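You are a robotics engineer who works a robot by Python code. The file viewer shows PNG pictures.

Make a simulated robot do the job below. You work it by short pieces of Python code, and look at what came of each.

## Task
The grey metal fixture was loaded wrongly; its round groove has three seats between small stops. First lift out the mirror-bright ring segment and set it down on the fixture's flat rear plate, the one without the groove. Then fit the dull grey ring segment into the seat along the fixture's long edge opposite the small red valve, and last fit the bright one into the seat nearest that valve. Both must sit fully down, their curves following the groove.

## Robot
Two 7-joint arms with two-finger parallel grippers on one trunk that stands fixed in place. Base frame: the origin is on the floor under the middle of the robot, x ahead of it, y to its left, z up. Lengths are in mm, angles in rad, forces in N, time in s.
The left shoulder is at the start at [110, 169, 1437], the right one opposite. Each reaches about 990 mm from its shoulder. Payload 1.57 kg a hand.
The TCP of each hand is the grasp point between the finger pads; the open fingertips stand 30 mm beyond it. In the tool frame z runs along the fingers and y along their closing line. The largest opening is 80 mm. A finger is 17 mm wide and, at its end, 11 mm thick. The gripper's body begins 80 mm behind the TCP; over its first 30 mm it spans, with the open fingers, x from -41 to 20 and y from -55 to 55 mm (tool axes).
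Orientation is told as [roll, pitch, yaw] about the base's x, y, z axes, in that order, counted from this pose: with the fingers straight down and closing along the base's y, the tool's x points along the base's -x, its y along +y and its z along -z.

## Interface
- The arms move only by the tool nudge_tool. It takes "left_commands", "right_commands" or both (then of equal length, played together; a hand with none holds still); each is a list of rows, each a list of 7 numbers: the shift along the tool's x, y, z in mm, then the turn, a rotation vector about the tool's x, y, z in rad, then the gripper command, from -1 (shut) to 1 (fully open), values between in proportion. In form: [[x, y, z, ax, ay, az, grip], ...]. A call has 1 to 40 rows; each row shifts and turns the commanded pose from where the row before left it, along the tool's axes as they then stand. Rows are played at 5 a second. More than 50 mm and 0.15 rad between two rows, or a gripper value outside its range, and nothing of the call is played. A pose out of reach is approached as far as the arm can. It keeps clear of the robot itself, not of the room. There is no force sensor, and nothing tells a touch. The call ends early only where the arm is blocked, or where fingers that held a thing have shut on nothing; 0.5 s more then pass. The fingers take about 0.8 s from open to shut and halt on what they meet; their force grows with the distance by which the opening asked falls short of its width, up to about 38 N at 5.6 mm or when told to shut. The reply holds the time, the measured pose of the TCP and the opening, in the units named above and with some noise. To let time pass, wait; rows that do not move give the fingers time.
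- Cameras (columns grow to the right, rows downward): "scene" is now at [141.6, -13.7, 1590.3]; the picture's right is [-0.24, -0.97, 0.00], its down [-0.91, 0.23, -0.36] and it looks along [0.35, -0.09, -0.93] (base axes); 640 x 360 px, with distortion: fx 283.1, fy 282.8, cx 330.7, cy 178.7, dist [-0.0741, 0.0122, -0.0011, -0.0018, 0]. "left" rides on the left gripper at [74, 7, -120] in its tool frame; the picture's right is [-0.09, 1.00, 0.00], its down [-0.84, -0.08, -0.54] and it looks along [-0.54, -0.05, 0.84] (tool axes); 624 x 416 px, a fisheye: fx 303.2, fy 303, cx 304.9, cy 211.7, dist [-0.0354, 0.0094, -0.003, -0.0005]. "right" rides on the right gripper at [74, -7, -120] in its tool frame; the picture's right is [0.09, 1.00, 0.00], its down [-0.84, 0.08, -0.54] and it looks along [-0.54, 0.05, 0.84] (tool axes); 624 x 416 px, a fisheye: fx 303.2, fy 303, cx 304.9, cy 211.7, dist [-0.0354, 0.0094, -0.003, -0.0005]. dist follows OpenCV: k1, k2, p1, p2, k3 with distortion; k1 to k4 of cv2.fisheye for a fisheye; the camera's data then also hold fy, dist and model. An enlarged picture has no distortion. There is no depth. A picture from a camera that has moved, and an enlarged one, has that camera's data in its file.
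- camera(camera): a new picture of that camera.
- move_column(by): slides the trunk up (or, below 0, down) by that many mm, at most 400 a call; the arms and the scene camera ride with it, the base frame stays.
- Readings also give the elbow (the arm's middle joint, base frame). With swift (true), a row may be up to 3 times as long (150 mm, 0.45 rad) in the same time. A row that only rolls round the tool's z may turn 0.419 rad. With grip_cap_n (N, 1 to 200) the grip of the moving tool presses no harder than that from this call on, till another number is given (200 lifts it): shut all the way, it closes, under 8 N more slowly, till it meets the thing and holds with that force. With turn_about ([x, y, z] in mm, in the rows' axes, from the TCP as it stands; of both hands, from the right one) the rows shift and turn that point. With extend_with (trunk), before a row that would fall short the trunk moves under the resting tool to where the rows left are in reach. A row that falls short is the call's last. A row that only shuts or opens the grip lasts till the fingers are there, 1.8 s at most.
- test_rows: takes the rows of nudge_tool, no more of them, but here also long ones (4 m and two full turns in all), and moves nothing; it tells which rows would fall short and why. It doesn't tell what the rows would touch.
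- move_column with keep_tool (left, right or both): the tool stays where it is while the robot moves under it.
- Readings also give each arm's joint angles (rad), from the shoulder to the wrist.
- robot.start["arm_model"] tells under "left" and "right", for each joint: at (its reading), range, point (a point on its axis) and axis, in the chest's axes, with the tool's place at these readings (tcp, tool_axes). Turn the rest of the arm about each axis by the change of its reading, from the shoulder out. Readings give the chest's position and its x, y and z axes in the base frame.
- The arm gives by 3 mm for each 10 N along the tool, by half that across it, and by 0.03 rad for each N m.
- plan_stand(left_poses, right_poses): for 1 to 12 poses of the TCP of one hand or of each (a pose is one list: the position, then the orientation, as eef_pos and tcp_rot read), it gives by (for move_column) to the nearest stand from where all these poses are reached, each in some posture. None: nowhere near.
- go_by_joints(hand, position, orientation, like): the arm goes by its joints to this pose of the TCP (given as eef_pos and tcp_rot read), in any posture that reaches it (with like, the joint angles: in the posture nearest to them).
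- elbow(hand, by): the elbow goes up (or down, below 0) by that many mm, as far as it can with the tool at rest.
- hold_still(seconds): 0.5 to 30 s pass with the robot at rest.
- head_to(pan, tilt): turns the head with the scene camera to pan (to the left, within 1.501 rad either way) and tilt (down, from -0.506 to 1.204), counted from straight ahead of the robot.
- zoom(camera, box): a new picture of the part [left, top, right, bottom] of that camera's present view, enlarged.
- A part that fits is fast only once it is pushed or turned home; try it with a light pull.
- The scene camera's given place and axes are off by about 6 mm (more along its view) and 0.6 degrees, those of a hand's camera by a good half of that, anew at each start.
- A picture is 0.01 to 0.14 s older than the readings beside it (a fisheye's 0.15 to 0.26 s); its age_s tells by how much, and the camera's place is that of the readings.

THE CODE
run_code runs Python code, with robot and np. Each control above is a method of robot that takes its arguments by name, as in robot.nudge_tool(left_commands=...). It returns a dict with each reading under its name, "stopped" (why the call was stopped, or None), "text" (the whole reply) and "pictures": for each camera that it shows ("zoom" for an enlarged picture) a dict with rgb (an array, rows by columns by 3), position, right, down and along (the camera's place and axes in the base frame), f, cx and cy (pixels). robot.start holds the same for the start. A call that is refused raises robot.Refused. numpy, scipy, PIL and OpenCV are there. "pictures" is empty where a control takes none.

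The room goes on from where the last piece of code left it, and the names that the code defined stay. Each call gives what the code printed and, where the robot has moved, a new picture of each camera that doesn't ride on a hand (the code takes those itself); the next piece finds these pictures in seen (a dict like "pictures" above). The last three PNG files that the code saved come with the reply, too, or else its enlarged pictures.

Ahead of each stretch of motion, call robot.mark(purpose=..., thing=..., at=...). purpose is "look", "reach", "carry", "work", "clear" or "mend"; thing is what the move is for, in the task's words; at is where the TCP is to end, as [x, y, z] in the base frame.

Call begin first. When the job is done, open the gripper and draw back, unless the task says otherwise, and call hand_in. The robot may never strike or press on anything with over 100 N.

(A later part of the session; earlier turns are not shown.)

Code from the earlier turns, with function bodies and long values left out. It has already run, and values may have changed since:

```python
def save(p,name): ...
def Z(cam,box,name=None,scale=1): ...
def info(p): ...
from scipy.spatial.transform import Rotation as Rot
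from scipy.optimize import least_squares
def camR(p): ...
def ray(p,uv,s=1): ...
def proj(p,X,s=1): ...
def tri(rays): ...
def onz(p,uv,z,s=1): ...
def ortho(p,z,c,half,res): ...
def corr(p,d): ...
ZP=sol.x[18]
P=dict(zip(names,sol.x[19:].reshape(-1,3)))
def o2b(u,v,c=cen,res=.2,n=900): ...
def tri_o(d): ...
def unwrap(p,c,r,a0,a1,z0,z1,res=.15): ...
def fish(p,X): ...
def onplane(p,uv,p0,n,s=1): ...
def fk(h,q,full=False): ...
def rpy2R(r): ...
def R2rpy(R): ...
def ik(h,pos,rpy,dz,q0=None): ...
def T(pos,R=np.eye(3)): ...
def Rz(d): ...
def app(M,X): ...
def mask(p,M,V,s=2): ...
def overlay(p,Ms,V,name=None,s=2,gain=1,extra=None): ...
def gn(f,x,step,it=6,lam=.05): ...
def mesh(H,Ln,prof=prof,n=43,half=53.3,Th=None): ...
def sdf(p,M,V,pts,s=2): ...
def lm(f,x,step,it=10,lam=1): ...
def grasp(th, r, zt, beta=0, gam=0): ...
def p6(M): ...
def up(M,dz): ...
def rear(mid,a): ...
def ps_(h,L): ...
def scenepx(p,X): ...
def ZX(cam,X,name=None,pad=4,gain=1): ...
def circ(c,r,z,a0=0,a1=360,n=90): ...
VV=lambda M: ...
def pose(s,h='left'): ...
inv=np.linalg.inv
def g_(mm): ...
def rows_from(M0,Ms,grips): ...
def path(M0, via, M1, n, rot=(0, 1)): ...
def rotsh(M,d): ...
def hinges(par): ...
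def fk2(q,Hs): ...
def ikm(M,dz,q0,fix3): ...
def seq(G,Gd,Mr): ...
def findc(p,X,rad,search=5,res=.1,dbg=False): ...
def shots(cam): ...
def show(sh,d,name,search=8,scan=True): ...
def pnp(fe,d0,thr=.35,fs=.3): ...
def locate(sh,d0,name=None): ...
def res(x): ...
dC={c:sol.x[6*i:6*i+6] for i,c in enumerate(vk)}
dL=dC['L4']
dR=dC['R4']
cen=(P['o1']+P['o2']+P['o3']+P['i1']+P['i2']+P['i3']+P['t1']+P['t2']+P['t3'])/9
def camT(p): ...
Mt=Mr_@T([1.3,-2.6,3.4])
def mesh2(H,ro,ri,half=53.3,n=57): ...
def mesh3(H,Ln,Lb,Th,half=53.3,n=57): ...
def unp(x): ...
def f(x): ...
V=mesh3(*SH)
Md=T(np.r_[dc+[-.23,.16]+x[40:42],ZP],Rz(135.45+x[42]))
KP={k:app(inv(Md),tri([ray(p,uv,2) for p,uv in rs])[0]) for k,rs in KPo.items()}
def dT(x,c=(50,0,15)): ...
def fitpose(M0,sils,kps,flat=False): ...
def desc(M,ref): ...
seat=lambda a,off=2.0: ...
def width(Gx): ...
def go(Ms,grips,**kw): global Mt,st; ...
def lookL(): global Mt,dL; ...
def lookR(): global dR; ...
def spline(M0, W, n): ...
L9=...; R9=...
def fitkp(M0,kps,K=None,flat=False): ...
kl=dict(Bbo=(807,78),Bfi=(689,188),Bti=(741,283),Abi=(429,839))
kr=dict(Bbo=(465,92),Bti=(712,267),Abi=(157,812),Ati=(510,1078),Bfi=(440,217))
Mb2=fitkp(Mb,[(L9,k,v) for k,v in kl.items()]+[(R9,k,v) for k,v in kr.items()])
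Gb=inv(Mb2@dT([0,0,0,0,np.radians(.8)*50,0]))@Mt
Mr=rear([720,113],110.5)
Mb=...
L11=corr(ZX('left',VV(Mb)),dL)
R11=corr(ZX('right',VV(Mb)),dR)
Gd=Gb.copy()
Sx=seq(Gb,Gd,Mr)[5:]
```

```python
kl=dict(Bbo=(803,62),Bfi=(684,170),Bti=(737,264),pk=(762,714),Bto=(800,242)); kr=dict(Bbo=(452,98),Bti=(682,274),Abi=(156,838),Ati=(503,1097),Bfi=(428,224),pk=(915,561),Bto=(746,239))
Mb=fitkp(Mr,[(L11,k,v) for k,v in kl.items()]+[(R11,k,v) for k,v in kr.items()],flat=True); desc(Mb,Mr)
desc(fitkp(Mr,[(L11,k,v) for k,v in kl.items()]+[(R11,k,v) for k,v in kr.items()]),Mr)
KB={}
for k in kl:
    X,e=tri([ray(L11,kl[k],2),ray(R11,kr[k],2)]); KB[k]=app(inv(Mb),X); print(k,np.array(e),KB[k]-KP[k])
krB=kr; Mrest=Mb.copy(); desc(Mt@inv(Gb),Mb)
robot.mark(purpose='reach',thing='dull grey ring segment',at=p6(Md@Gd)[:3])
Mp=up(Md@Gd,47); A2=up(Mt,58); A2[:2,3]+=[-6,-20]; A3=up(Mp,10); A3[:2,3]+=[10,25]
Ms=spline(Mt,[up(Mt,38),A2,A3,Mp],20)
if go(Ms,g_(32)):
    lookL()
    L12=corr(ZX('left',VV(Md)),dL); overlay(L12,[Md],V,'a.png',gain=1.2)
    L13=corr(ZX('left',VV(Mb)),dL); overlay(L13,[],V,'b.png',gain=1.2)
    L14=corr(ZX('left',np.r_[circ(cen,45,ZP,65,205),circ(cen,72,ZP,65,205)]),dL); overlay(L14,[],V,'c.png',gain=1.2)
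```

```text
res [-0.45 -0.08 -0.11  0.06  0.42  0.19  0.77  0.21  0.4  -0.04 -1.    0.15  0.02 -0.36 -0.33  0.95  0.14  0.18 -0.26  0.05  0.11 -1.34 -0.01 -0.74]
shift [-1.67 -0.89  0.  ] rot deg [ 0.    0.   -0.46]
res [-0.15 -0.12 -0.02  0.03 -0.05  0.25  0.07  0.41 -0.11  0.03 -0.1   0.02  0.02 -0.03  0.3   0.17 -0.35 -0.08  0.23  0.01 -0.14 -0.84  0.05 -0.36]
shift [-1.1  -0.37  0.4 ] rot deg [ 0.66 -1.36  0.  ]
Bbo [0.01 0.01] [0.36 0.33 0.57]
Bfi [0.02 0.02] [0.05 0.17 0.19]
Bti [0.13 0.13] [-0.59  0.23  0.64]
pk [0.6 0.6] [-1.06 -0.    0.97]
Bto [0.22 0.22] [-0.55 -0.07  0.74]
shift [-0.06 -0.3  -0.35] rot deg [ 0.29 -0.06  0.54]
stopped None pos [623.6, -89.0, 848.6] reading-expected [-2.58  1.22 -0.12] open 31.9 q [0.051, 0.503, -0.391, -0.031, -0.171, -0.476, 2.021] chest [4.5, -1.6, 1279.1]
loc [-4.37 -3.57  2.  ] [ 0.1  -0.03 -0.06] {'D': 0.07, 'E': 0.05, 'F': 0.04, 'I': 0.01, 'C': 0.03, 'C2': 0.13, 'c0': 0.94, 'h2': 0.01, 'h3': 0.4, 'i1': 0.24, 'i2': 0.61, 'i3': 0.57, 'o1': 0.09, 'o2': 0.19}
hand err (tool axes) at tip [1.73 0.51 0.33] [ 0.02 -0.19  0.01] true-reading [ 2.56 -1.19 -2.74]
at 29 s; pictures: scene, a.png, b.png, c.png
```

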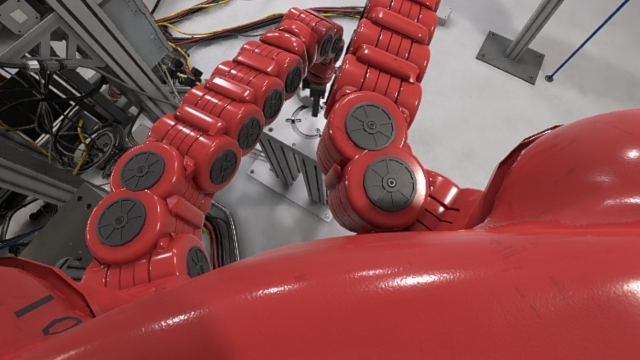

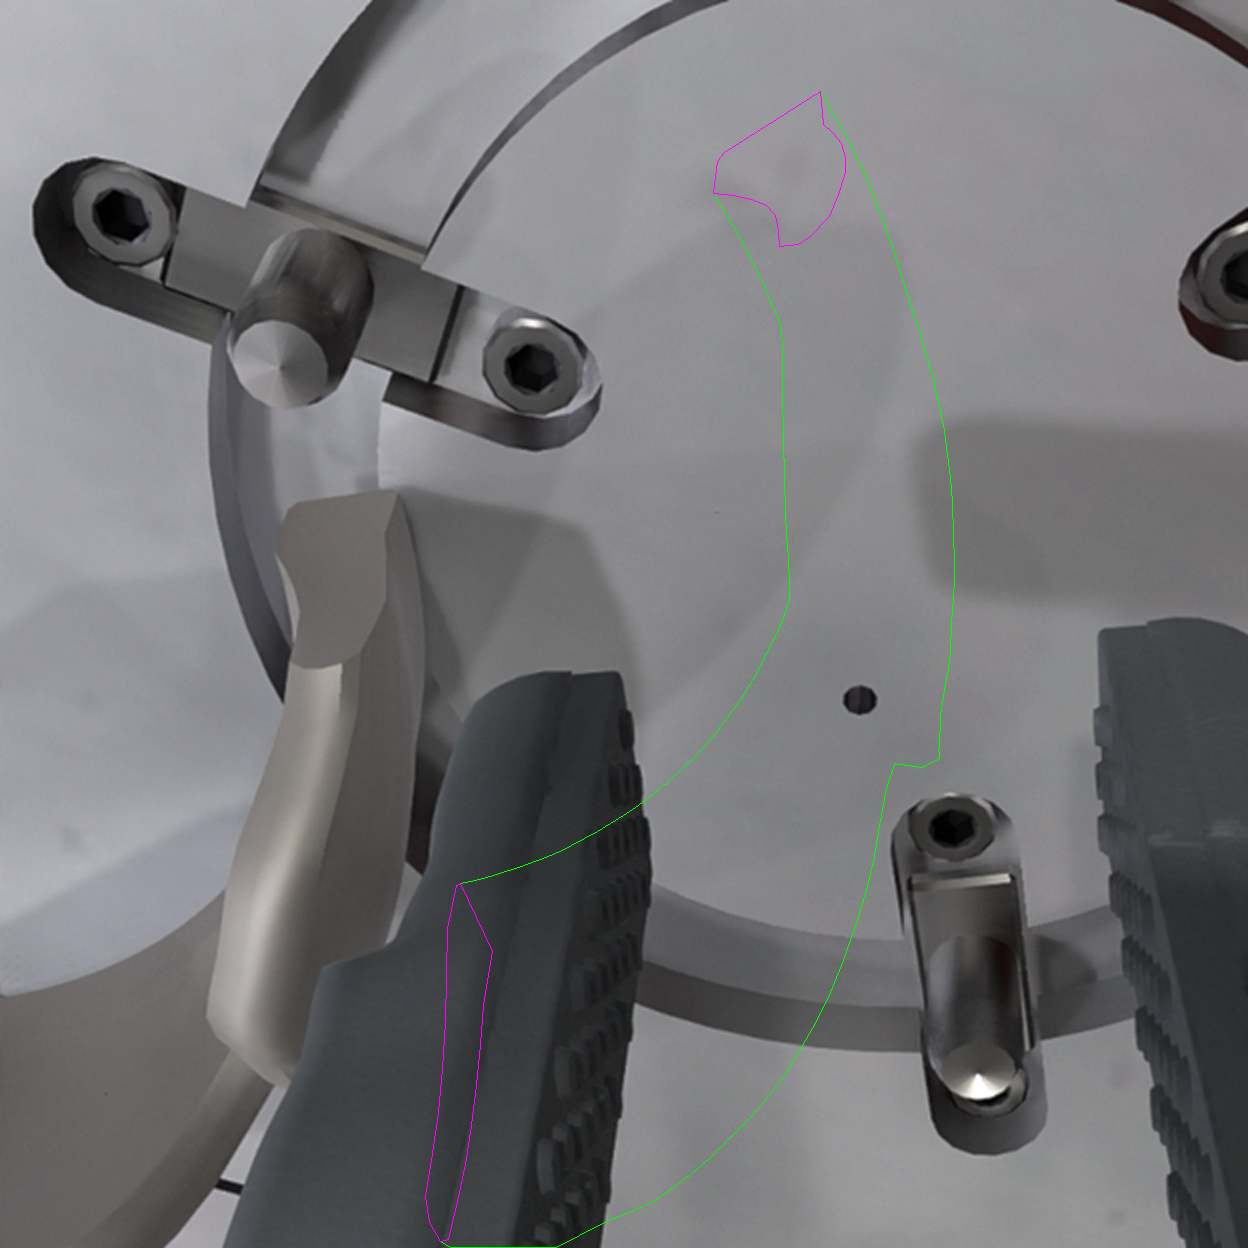

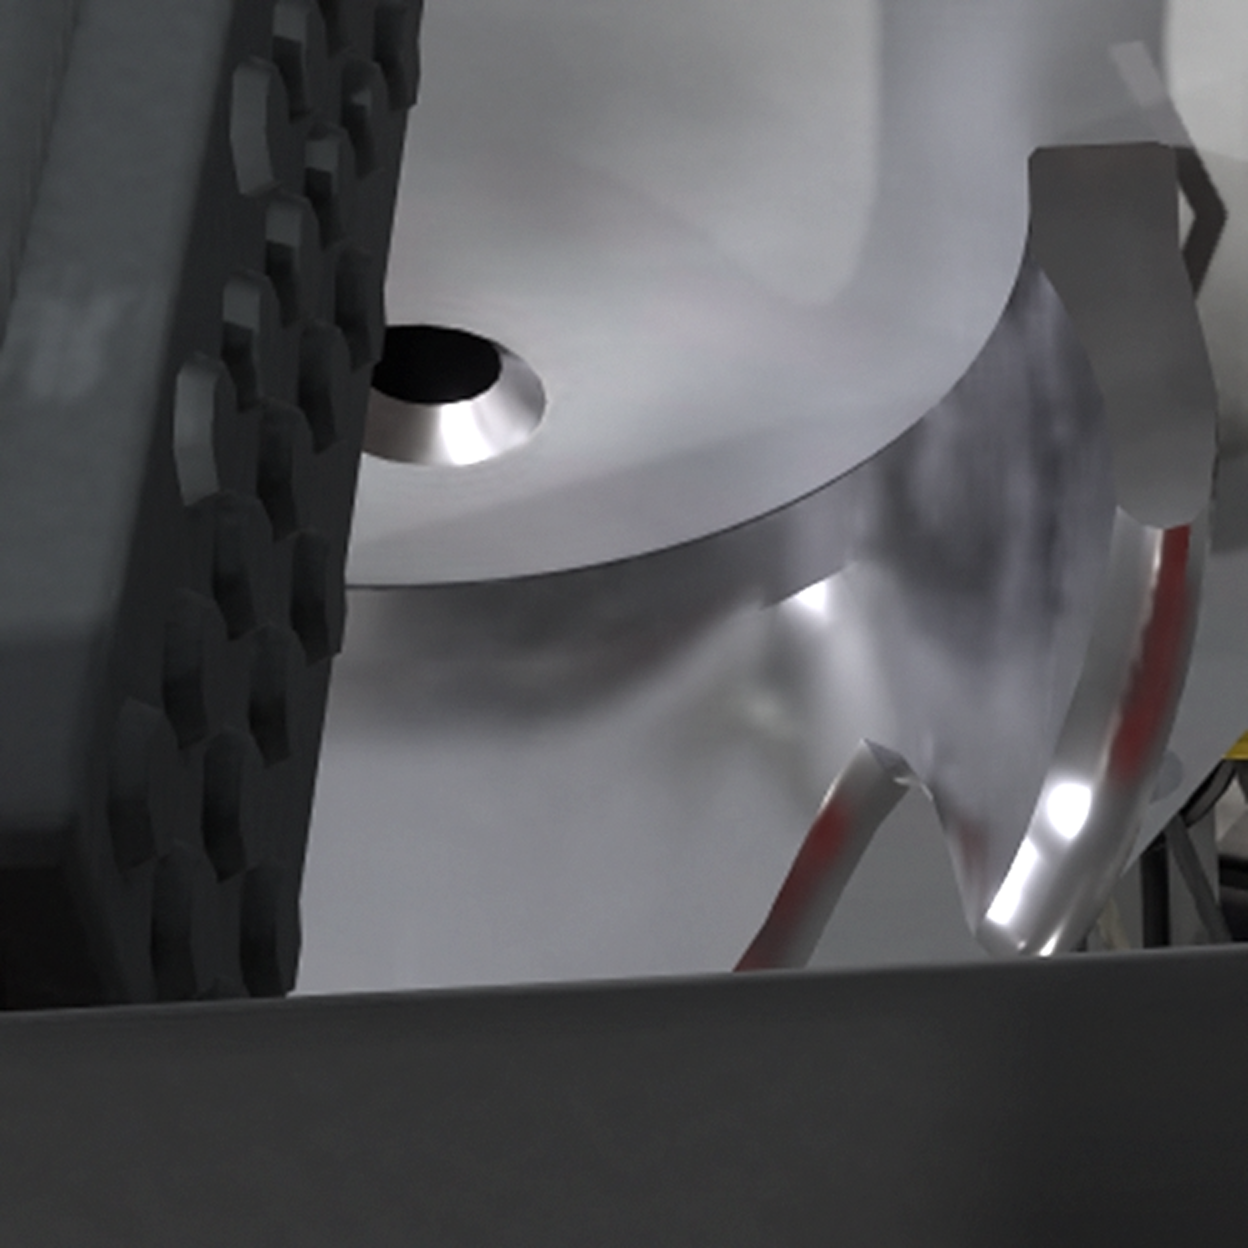

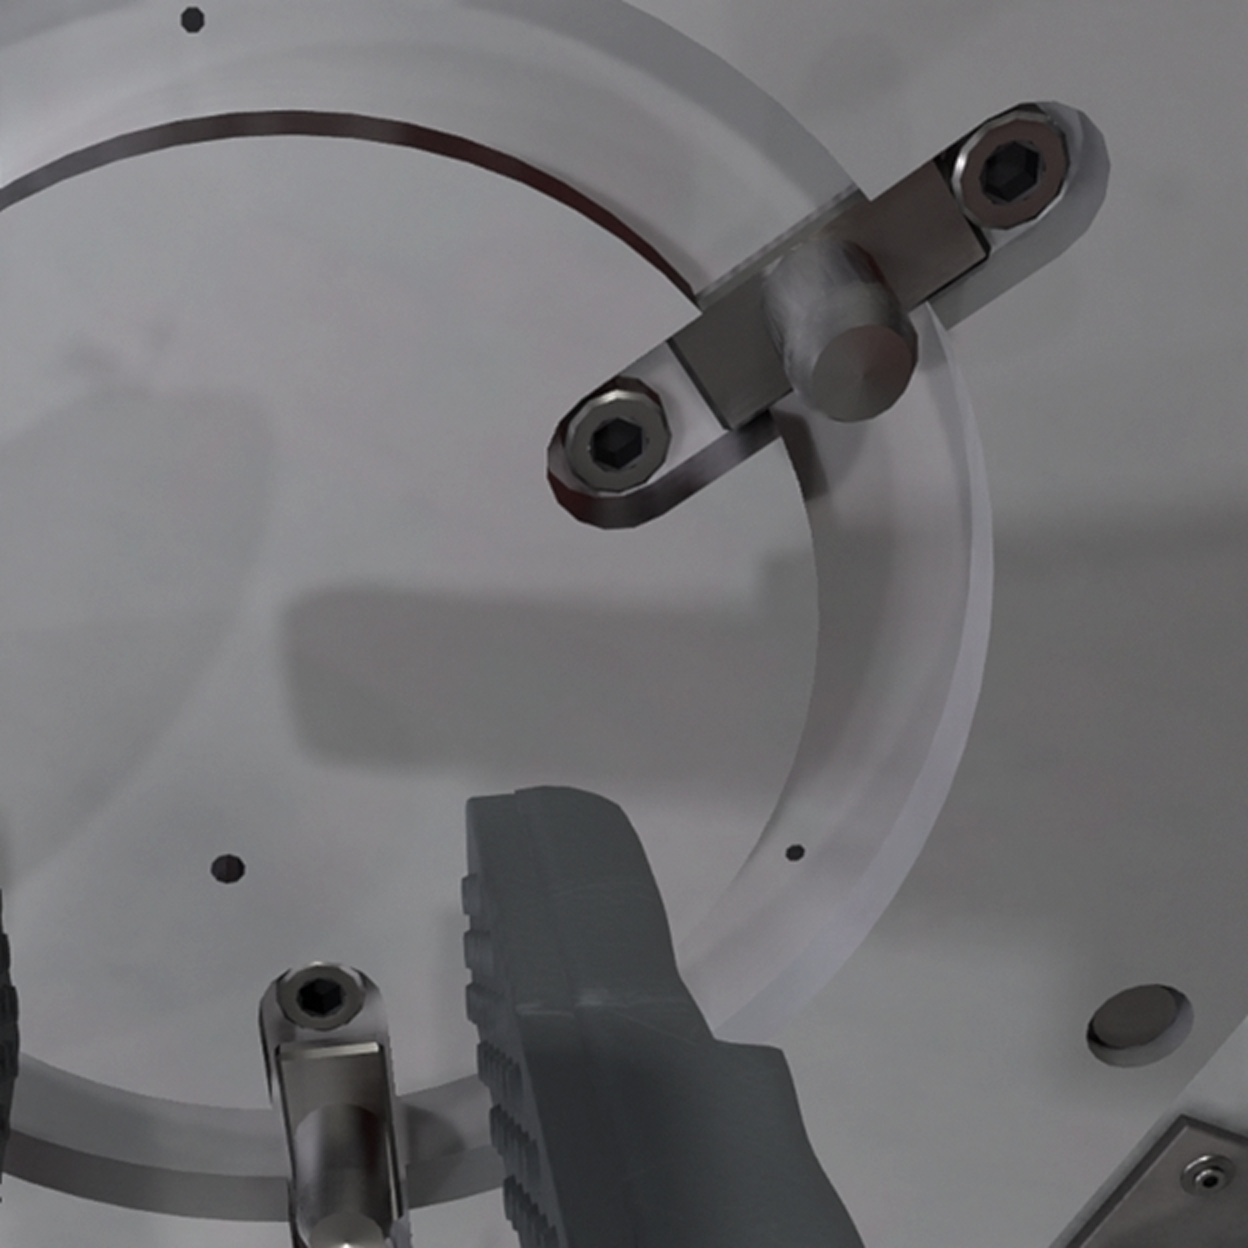

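```python
Md_old=Md.copy()
Md=fitkp(T([45,10,0])@Md,[(L12,'Bbo',(397,490)),(L12,'Bfi',(277,551)),(L12,'Bti',(291,657)),(L12,'Bto',(341,665)),(L12,'pk',(208,1020))],flat=True); desc(Md,Md_old)
lookR()
L15=corr(ZX('left',VV(Md),pad=8),dL); overlay(L15,[Md],V,'a.png',gain=1.2)
R15=corr(ZX('right',VV(Md),pad=8),dR); overlay(R15,[Md],V,'b.png',gain=1.3)
l=robot.camera(camera='left')['pictures']['left']; overlay(l,[],V,'l.png');
```

```text
res [-0.31  0.06 -0.56 -0.09  0.17  0.58  0.56 -0.09  0.07 -0.22]
shift [-44.72 -50.27   0.  ] rot deg [  0.     0.   -22.52]
loc [-0.81  2.3  -1.  ] [0.16 0.15 0.1 ] {'A': 0.03, 'D': 0.05, 'E': 0.07, 'G': 0.03, 'I': 0.02, 'C': 0.02, 'C2': 0.11, 'c0': 1.09, 'h1': 0.18, 'h2': 0.02, 'h3': 0.56, 'i1': 0.17, 'i2': 0.35, 'i3': 0.87, 'o1': 0.06, 'o2': 0.29, 'k2': 0.03, 'k4': 0.02}
at 29 s; pictures: a.png, b.png, l.png
```

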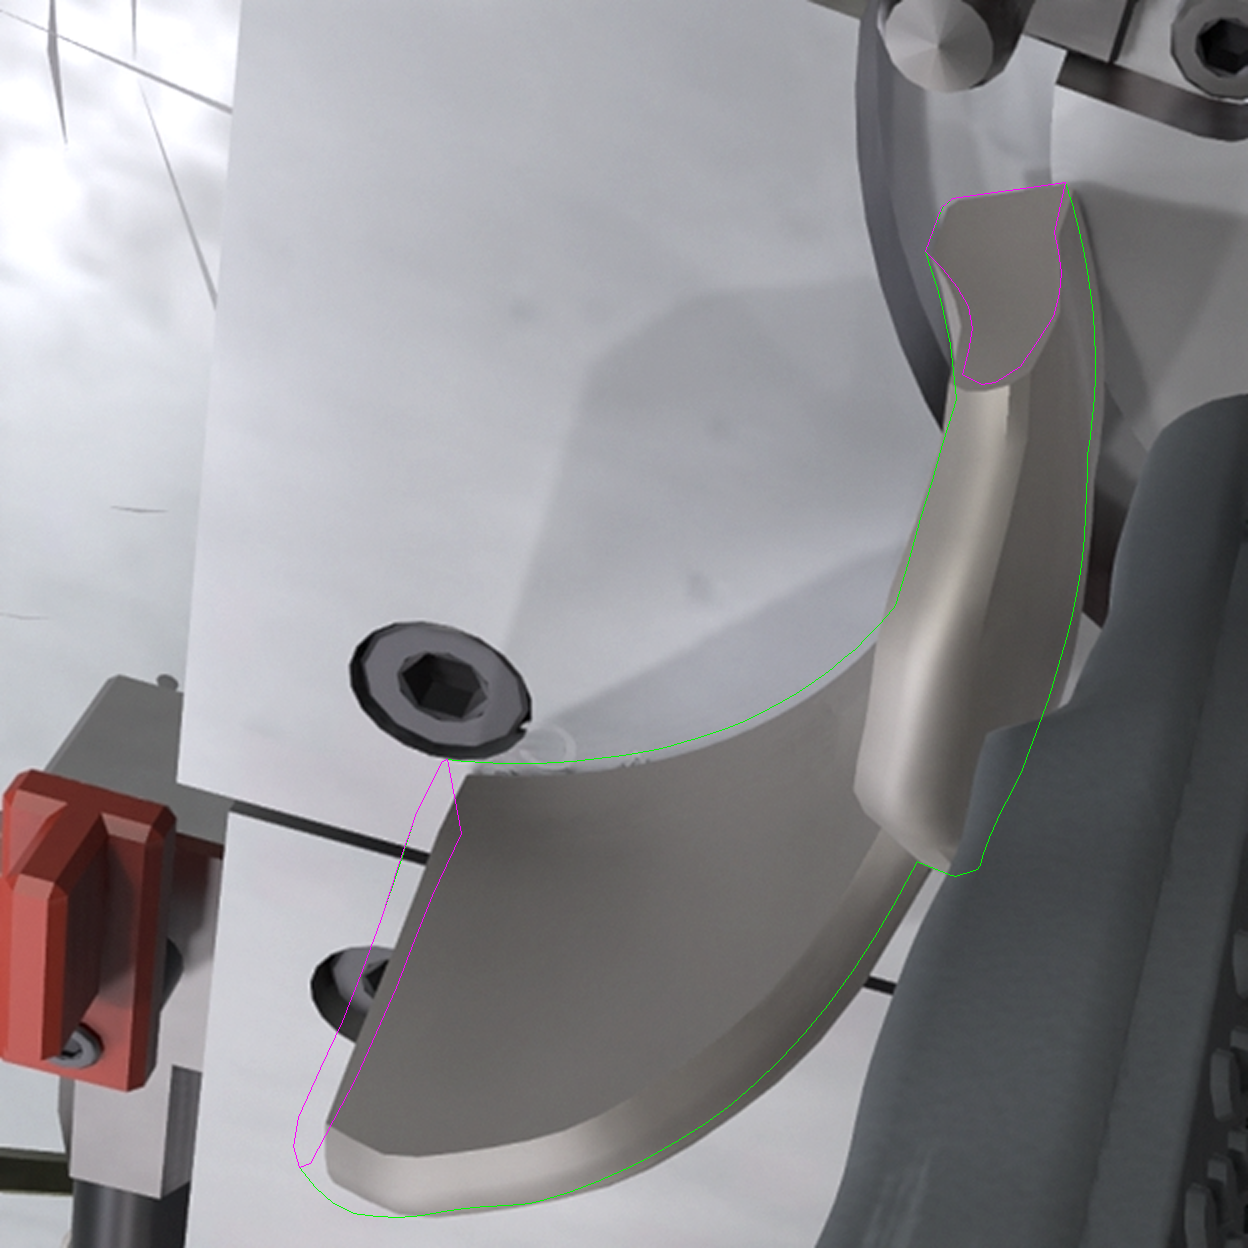

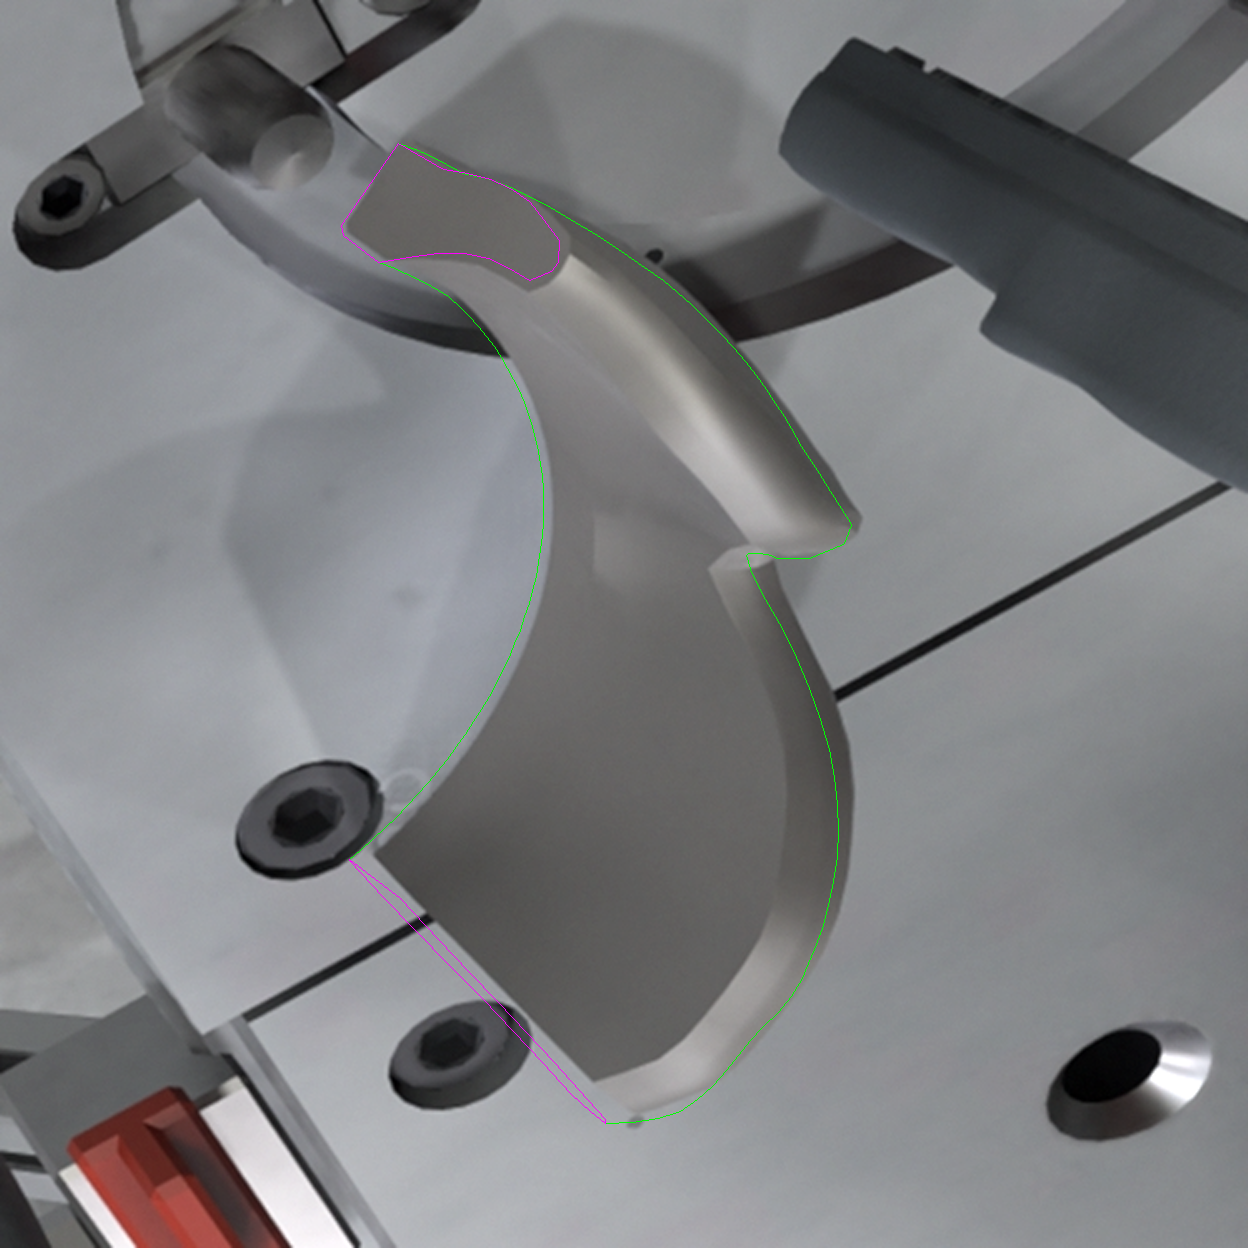

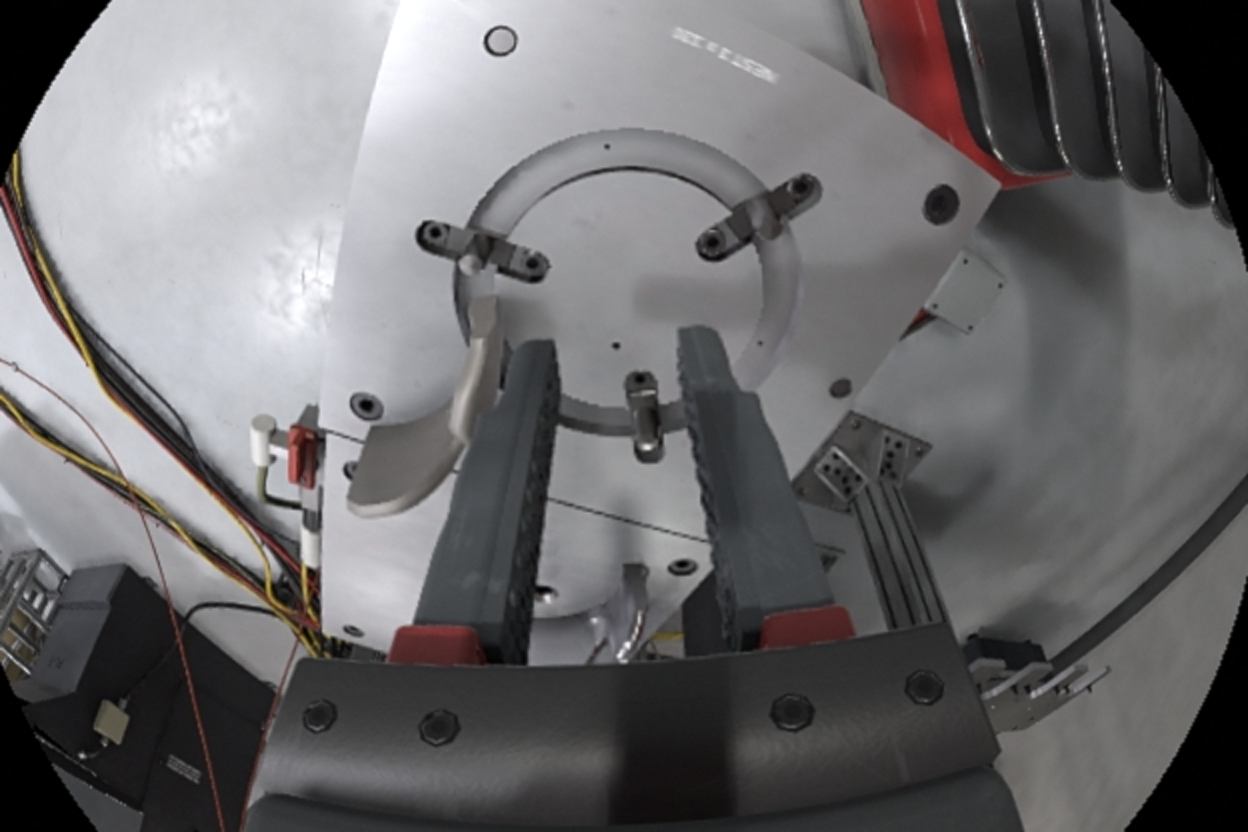

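```python
kl=dict(Bbo=(1070,182),Bfi=(927,251),Bti=(952,381),Bto=(1008,387),pk=(856,793),Abi=(467,775),Ati=(326,1124)); kr=dict(Bbo=(398,141),Bti=(529,291),Abi=(374,852),Ati=(592,1080),Bfi=(382,265),Bto=(568,254))
Md=fitkp(Md,[(L15,k,v) for k,v in kl.items()]+[(R15,k,v) for k,v in kr.items()],flat=True); desc(Md,Md_old)
desc(fitkp(Md,[(L15,k,v) for k,v in kl.items()]+[(R15,k,v) for k,v in kr.items()]),Md)
for k in kr:
    X,e=tri([ray(L15,kl[k],2),ray(R15,kr[k],2)]); print(k,np.array(e),app(inv(Md),X)-KP[k])
def tiltG(G,d): return G@T([0,0,15])@T([0,0,0],Rot.from_euler('y',-d,degrees=True).as_matrix())@T([0,0,-15])
print(np.array(p6(Md@Gb)))
for d in [0,7,12,17]:
    Gx=tiltG(Gb,d)
    for dz in [0,-30,-50]:
        Sx=[up(x,-dz) for x in [Mt,up(Md@Gx,47),Md@Gx,up(Md@Gx,25),up(seat(135)@Gx,33),seat(135)@Gx,up(seat(135)@Gx,45)]]
        print(d,dz,robot.test_rows(left_commands=rows_from(Mt,Sx,[0]*len(Sx)))['text'][:160])
```

```text
res [-0.21  0.02  0.01  0.17 -0.01  0.08  0.46 -0.46  0.56 -0.19 -0.98  0.2   0.15  0.26  0.17  0.08 -0.17 -0.04 -0.56  1.13  0.4   0.33 -0.12 -0.34 -0.1  -0.43]
shift [-43.8  -50.08   0.  ] rot deg [  0.     0.   -21.18]
res [-0.04  0.02  0.02  0.15 -0.42  0.15  0.01 -0.36 -0.01 -0.03 -0.09 -0.1   0.33 -0.06  0.57 -0.12 -0.17  0.26 -0.22  0.31  0.19  0.04  0.11 -0.43 -0.08 -0.1 ]
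shift [0.27 0.71 0.44] rot deg [ 0.78 -0.79  0.37]
Bbo [0.03 0.03] [ 0.35 -0.44 -1.08]
Bti [0.08 0.08] [-0.15  0.36  0.57]
Abi [0.1 0.1] [0.49 1.38 0.33]
Ati [0.1 0.1] [-0.38  0.62  0.17]
Bfi [0.25 0.25] [-0.19  0.18  0.52]
Bto [0.1 0.1] [-0.17 -0.28  0.57]
[687.45 -74.72 799.42  -0.02  -0.12   0.9 ]
0 0 left hand would fall short: row 2, 3, 4 (row 2: the arm can't take that pose from this posture; short by 10.0 mm and 0.052 rad; another posture of the arm reach
0 -30 left hand would fall short: row 3, 4 (row 3: the arm can't take that pose from this posture; short by 36.0 mm and 0.0 rad; another posture of the arm reaches th
0 -50 left hand would fall short: row 3, 5, 6, 7 (row 3: the arm can't take that pose from this posture; short by 12.0 mm and 0.0 rad; another posture of the arm reac
7 0 left hand would fall short: row 3, 4 (row 3: the arm can't take that pose from this posture; short by 47.0 mm and 0.0 rad; another posture of the arm reaches th
7 -30 left hand would fall short: row 3, 5, 6, 7 (row 3: the arm can't take that pose from this posture; short by 12.0 mm and 0.0 rad; another posture of the arm reac
7 -50 every row is in reach
12 0 left hand would fall short: row 3, 4 (row 3: the arm can't take that pose from this posture; short by 36.0 mm and 0.0 rad; another posture of the arm reaches th
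12 -30 every row is in reach
12 -50 every row is in reach
17 0 left hand would fall short: row 3, 4 (row 3: the arm can't take that pose from this posture; short by 35.0 mm and 0.0 rad; another posture of the arm reaches th
17 -30 left hand would fall short: row 3 (row 3: the arm can't take that pose from this posture; short by 8.0 mm and 0.0 rad; another posture of the arm reaches the la
17 -50 every row is in reach
at 29 s; pictures: scene
```

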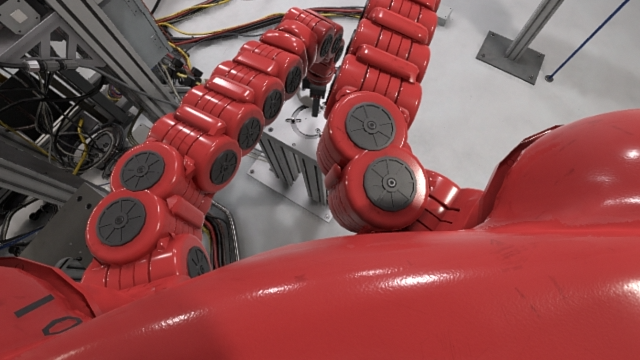

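```python
for d in [12,16]:
    Gx=tiltG(Gb,d); print('tip corners z',app(Gx,np.array([[7.5,0,30],[-7.5,0,30]]))[:,2],width(Gx),width(Gb))
    for dz in [-45,-55,-65,-80]:
        a=up(Md@Gx,47); b=up(Md@Gx,22); c=up(seat(135)@Gx,28)
        Sx=[up(x,-dz) for x in [Mt]+path(Mt,[],a,5)+path(a,[],up(Md@Gx,-4),4)+[b]+path(b,[],c,12)+path(c,[],seat(135)@Gx,3)+path(seat(135)@Gx,[],up(seat(135)@Gx,45),4)]
        print(d,dz,robot.test_rows(left_commands=rows_from(Mt,Sx,[0]*len(Sx)))['text'][:190])
```

```text
tip corners z [11.87 16.73] (np.float64(13.563704429514154), np.float64(0.6379253911767684)) (np.float64(13.563704429514154), np.float64(0.6379253911767755))
12 -45 every row is in reach
12 -55 every row is in reach
12 -65 every row is in reach
12 -80 every row is in reach
tip corners z [11.75 17.6 ] (np.float64(13.563704429514154), np.float64(0.6379253911767684)) (np.float64(13.563704429514154), np.float64(0.6379253911767755))
16 -45 every row is in reach
16 -55 every row is in reach
16 -65 every row is in reach
16 -80 every row is in reach
at 29 s; pictures: scene
```

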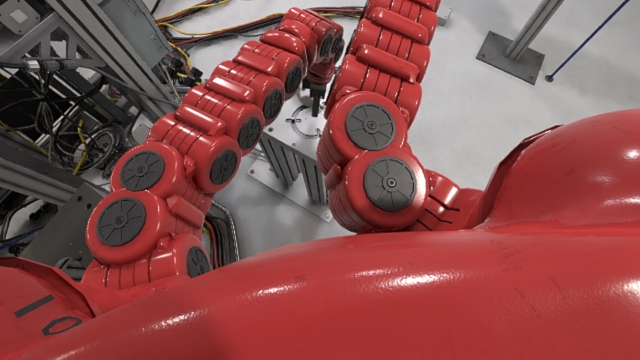

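```python
Gd=up(tiltG(Gb,12),.6)
robot.mark(purpose='reach',thing='dull grey ring segment',at=p6(Md@Gd)[:3])
st=robot.move_column(by=-55,keep_tool='both'); print(st['text'])
lookL()
Mp=up(Md@Gd,48)
if go(path(Mt,[up(Mp,10)[:3,3]-[30,8,0]],Mp,10),g_(34)):
    lookL()
    L16=corr(ZX('left',VV(Md)),dL); overlay(L16,[Md],V,'a.png',gain=1.2)
    l=robot.camera(camera='left')['pictures']['left']; overlay(l,[],V,'l.png');
```

```text
time_s: 29.9
left_eef_pos: [624.3, -90.1, 848.9]
left_tcp_rot: [-0.022, -0.123, 1.266]
left_opening: 31.9
left_joint angles: [0.152, 0.52, -0.459, -0.002, -0.129, -0.529, 2.03]
left_elbow: [467.2, 13.1, 1146.7]
right_eef_pos: [639.7, -303.8, 963.0]
right_tcp_rot: [0.0, 0.003, 0.001]
right_opening: 79.8
right_joint angles: [-0.668, 0.609, 0.597, 0.038, -0.244, -0.604, -0.576]
right_elbow: [472.7, -197.7, 1223.6]
trunk travel left (down, up): [-625.0, 265.0]
chest position: [5.7, -1.0, 1227.4]
chest axes: [[1.0, -0.0001, -0.0036], [0.0001, 1.0, 0.0006], [0.0036, -0.0006, 1.0]]
head pan, tilt: [-0.244, 1.201]
loc [-4.9  -3.43  2.32] [ 0.14 -0.24 -0.13] {'D': 0.08, 'E': 0.06, 'F': 0.05, 'I': 0.03, 'C': 0.03, 'C2': 0.13, 'c0': 0.95, 'h2': 0.02, 'h3': 0.39, 'i1': 0.24, 'i2': 0.63, 'i3': 0.57, 'o1': 0.1, 'o2': 0.19, 'k1': 0.08}
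hand err (tool axes) at tip [ 0.16 -0.27 -0.99] [0.25 0.14 0.05] true-reading [ 1.94 -0.35 -2.07]
stopped None pos [683.6, -74.0, 848.7] reading-expected [ 0.02  2.62 -0.49] open 34.7 q [-0.178, 0.534, -0.258, -0.038, -0.318, -0.48, 1.63] chest [5.6, -1.3, 1227.6]
loc [-4.76 -1.5   2.56] [ 0.4   0.37 -0.41] {'B': 0.05, 'E': 0.03, 'F': 0.01, 'I': 0.02, 'C2': 0.03, 'c0': 0.94, 'h1': 0.01, 'h3': 0.5, 'i1': 0.33, 'i2': 0.38, 'i3': 0.61, 'o1': 0.04, 'o3': 0.09, 'k2': 0.03, 'k4': 0.03}
hand err (tool axes) at tip [-0.57  1.31  0.14] [-0.46  0.32 -0.59] true-reading [ 1.48 -1.86 -1.32]
at 32 s; pictures: scene, a.png, l.png
```

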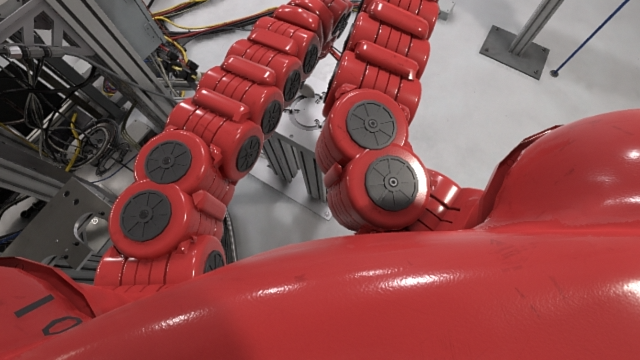

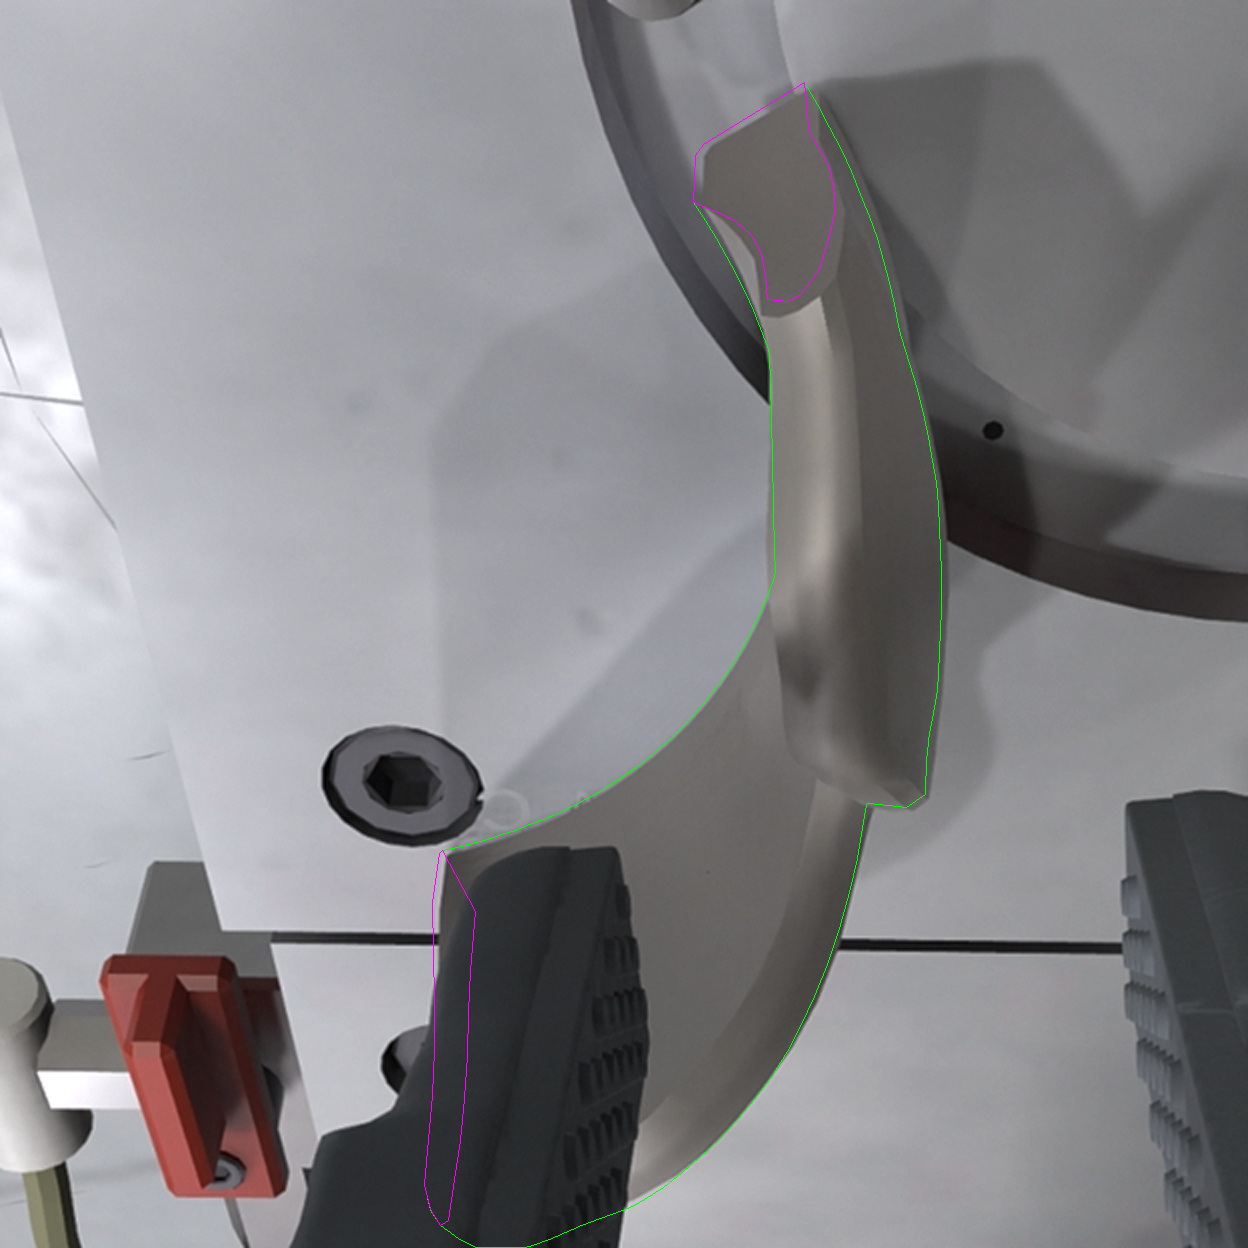

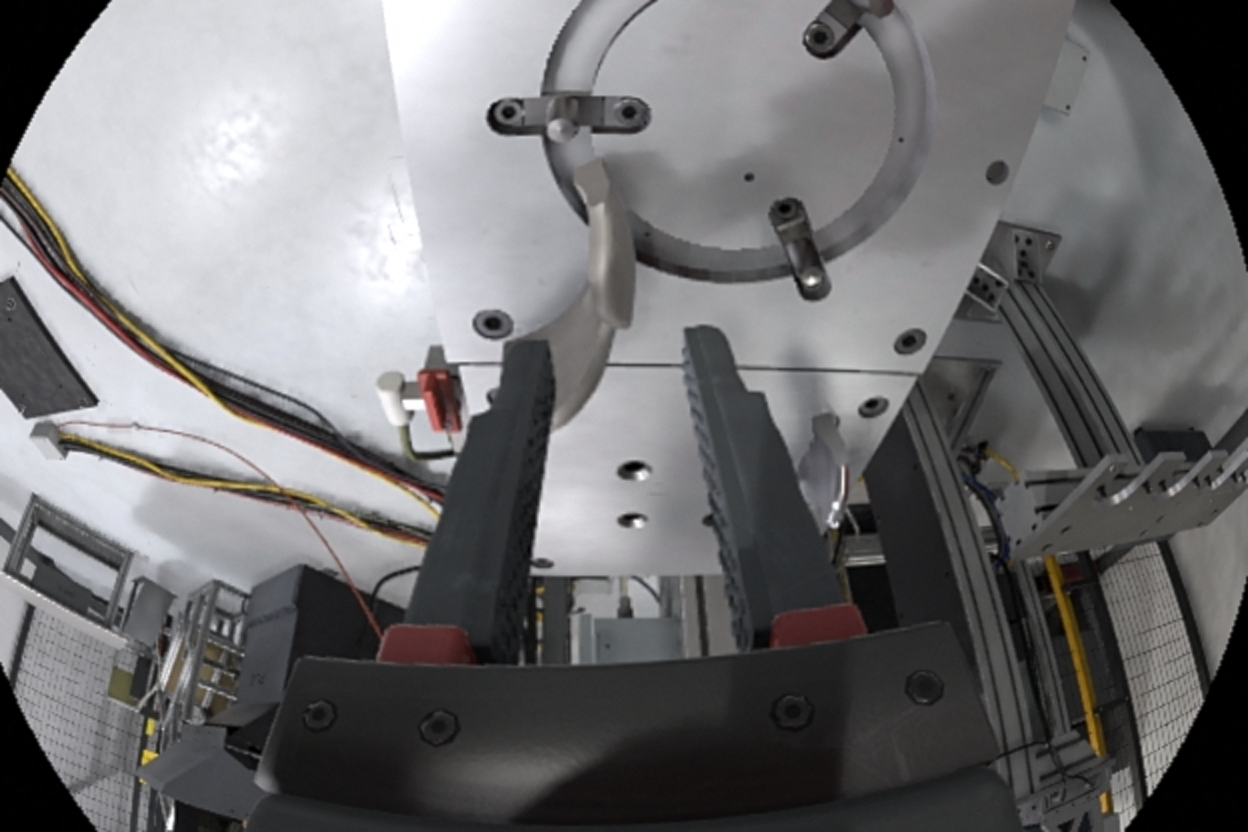

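```python
P['c0']=onz(L14,(227.5,868.5),ZP,2); P['h3']=onz(L14,(795,852.5),748.13,2); print(P['c0'],P['h3'],np.hypot(*(P['h3']-cen)[:2]),np.degrees(np.arctan2(*(P['h3']-cen)[1::-1])),(P['h1']+P['h2']+P['h3'])/3)
k16=dict(Bbo=(815,88),Bfi=(703,207),Bti=(761,316),Bto=(820,302),Abi=(447,855))
KD={}
for k in kr:
    X,e=tri([ray(L15,kl[k],2),ray(R15,kr[k],2)]+([ray(L16,k16[k],2)] if k in k16 else [])); KD[k]=app(inv(Md),X); print(k,np.array(e),KD[k],KD[k]-KP[k])
robot.mark(purpose='reach',thing='dull grey ring segment',at=p6(Md@Gd)[:3])
if go(path(Mt,[up(Md@Gd,25)[:3,3]],Md@Gd,8),g_(34)):
    lookL()
    L17=corr(ZX('left',VV(Md)),dL); overlay(L17,[Md],V,'a.png',gain=1.2)
    lookR()
    R17=corr(ZX('right',VV(Md)),dR); overlay(R17,[Md],V,'b.png',gain=1.3)
```

```text
[641.55 -55.83 756.04] [588.27 -30.46 748.13] 58.30582298226248 135.11351905426648 [629.71 -71.62 748.13]
Bbo [0.15 0.06 0.18] [38.5  49.22 -1.67] [ 0.6  -0.71 -1.62]
Bti [0.12 0.04 0.09] [35.49 46.69 29.87] [-0.14  0.28  0.52]
Abi [0.06 0.15 0.1 ] [ 31.92 -41.09   1.76] [0.55 1.25 0.25]
Ati [0.1 0.1] [ 35.56 -46.18  41.67] [-0.38  0.62  0.17]
Bfi [0.31 0.3  0.29] [31.85 41.47  8.33] [ 0.19 -0.24 -0.27]
Bto [0.13 0.17 0.16] [38.76 49.77 30.63] [ 0.08 -0.69  0.04]
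stopped None pos [685.0, -76.4, 799.8] reading-expected [ 0.7  -1.34 -0.84] open 34.7 q [-0.321, 0.475, -0.157, 0.005, -0.382, -0.473, 1.573] chest [5.5, -1.1, 1227.6]
loc [-5.09 -2.75  3.16] [-0.06 -0.15 -0.02] {'B': 0.04, 'F': 0.04, 'I': 0.01, 'C2': 0.03, 'c0': 0.08, 'h1': 0.02, 'h3': 0.09, 'i1': 0.15, 'i2': 0.29, 'i3': 0.77, 'o1': 0.04, 'k2': 0.01, 'k4': 0.02}
hand err (tool axes) at tip [ 0.72 -1.45  1.24] [ 0.24 -0.2   0.58] true-reading [ 1.41 -1.86 -1.88]
loc [-0.38  0.95 -1.2 ] [0.17 0.12 0.04] {'A': 0.04, 'B': 0.03, 'D': 0.08, 'E': 0.03, 'F': 0.01, 'G': 0.03, 'I': 0.02, 'C': 0.01, 'C2': 0.11, 'h1': 0.18, 'h2': 0.02, 'h3': 0.04, 'i1': 0.16, 'i2': 0.3, 'o1': 0.11, 'o2': 0.14}
at 35 s; pictures: scene, a.png, b.png
```

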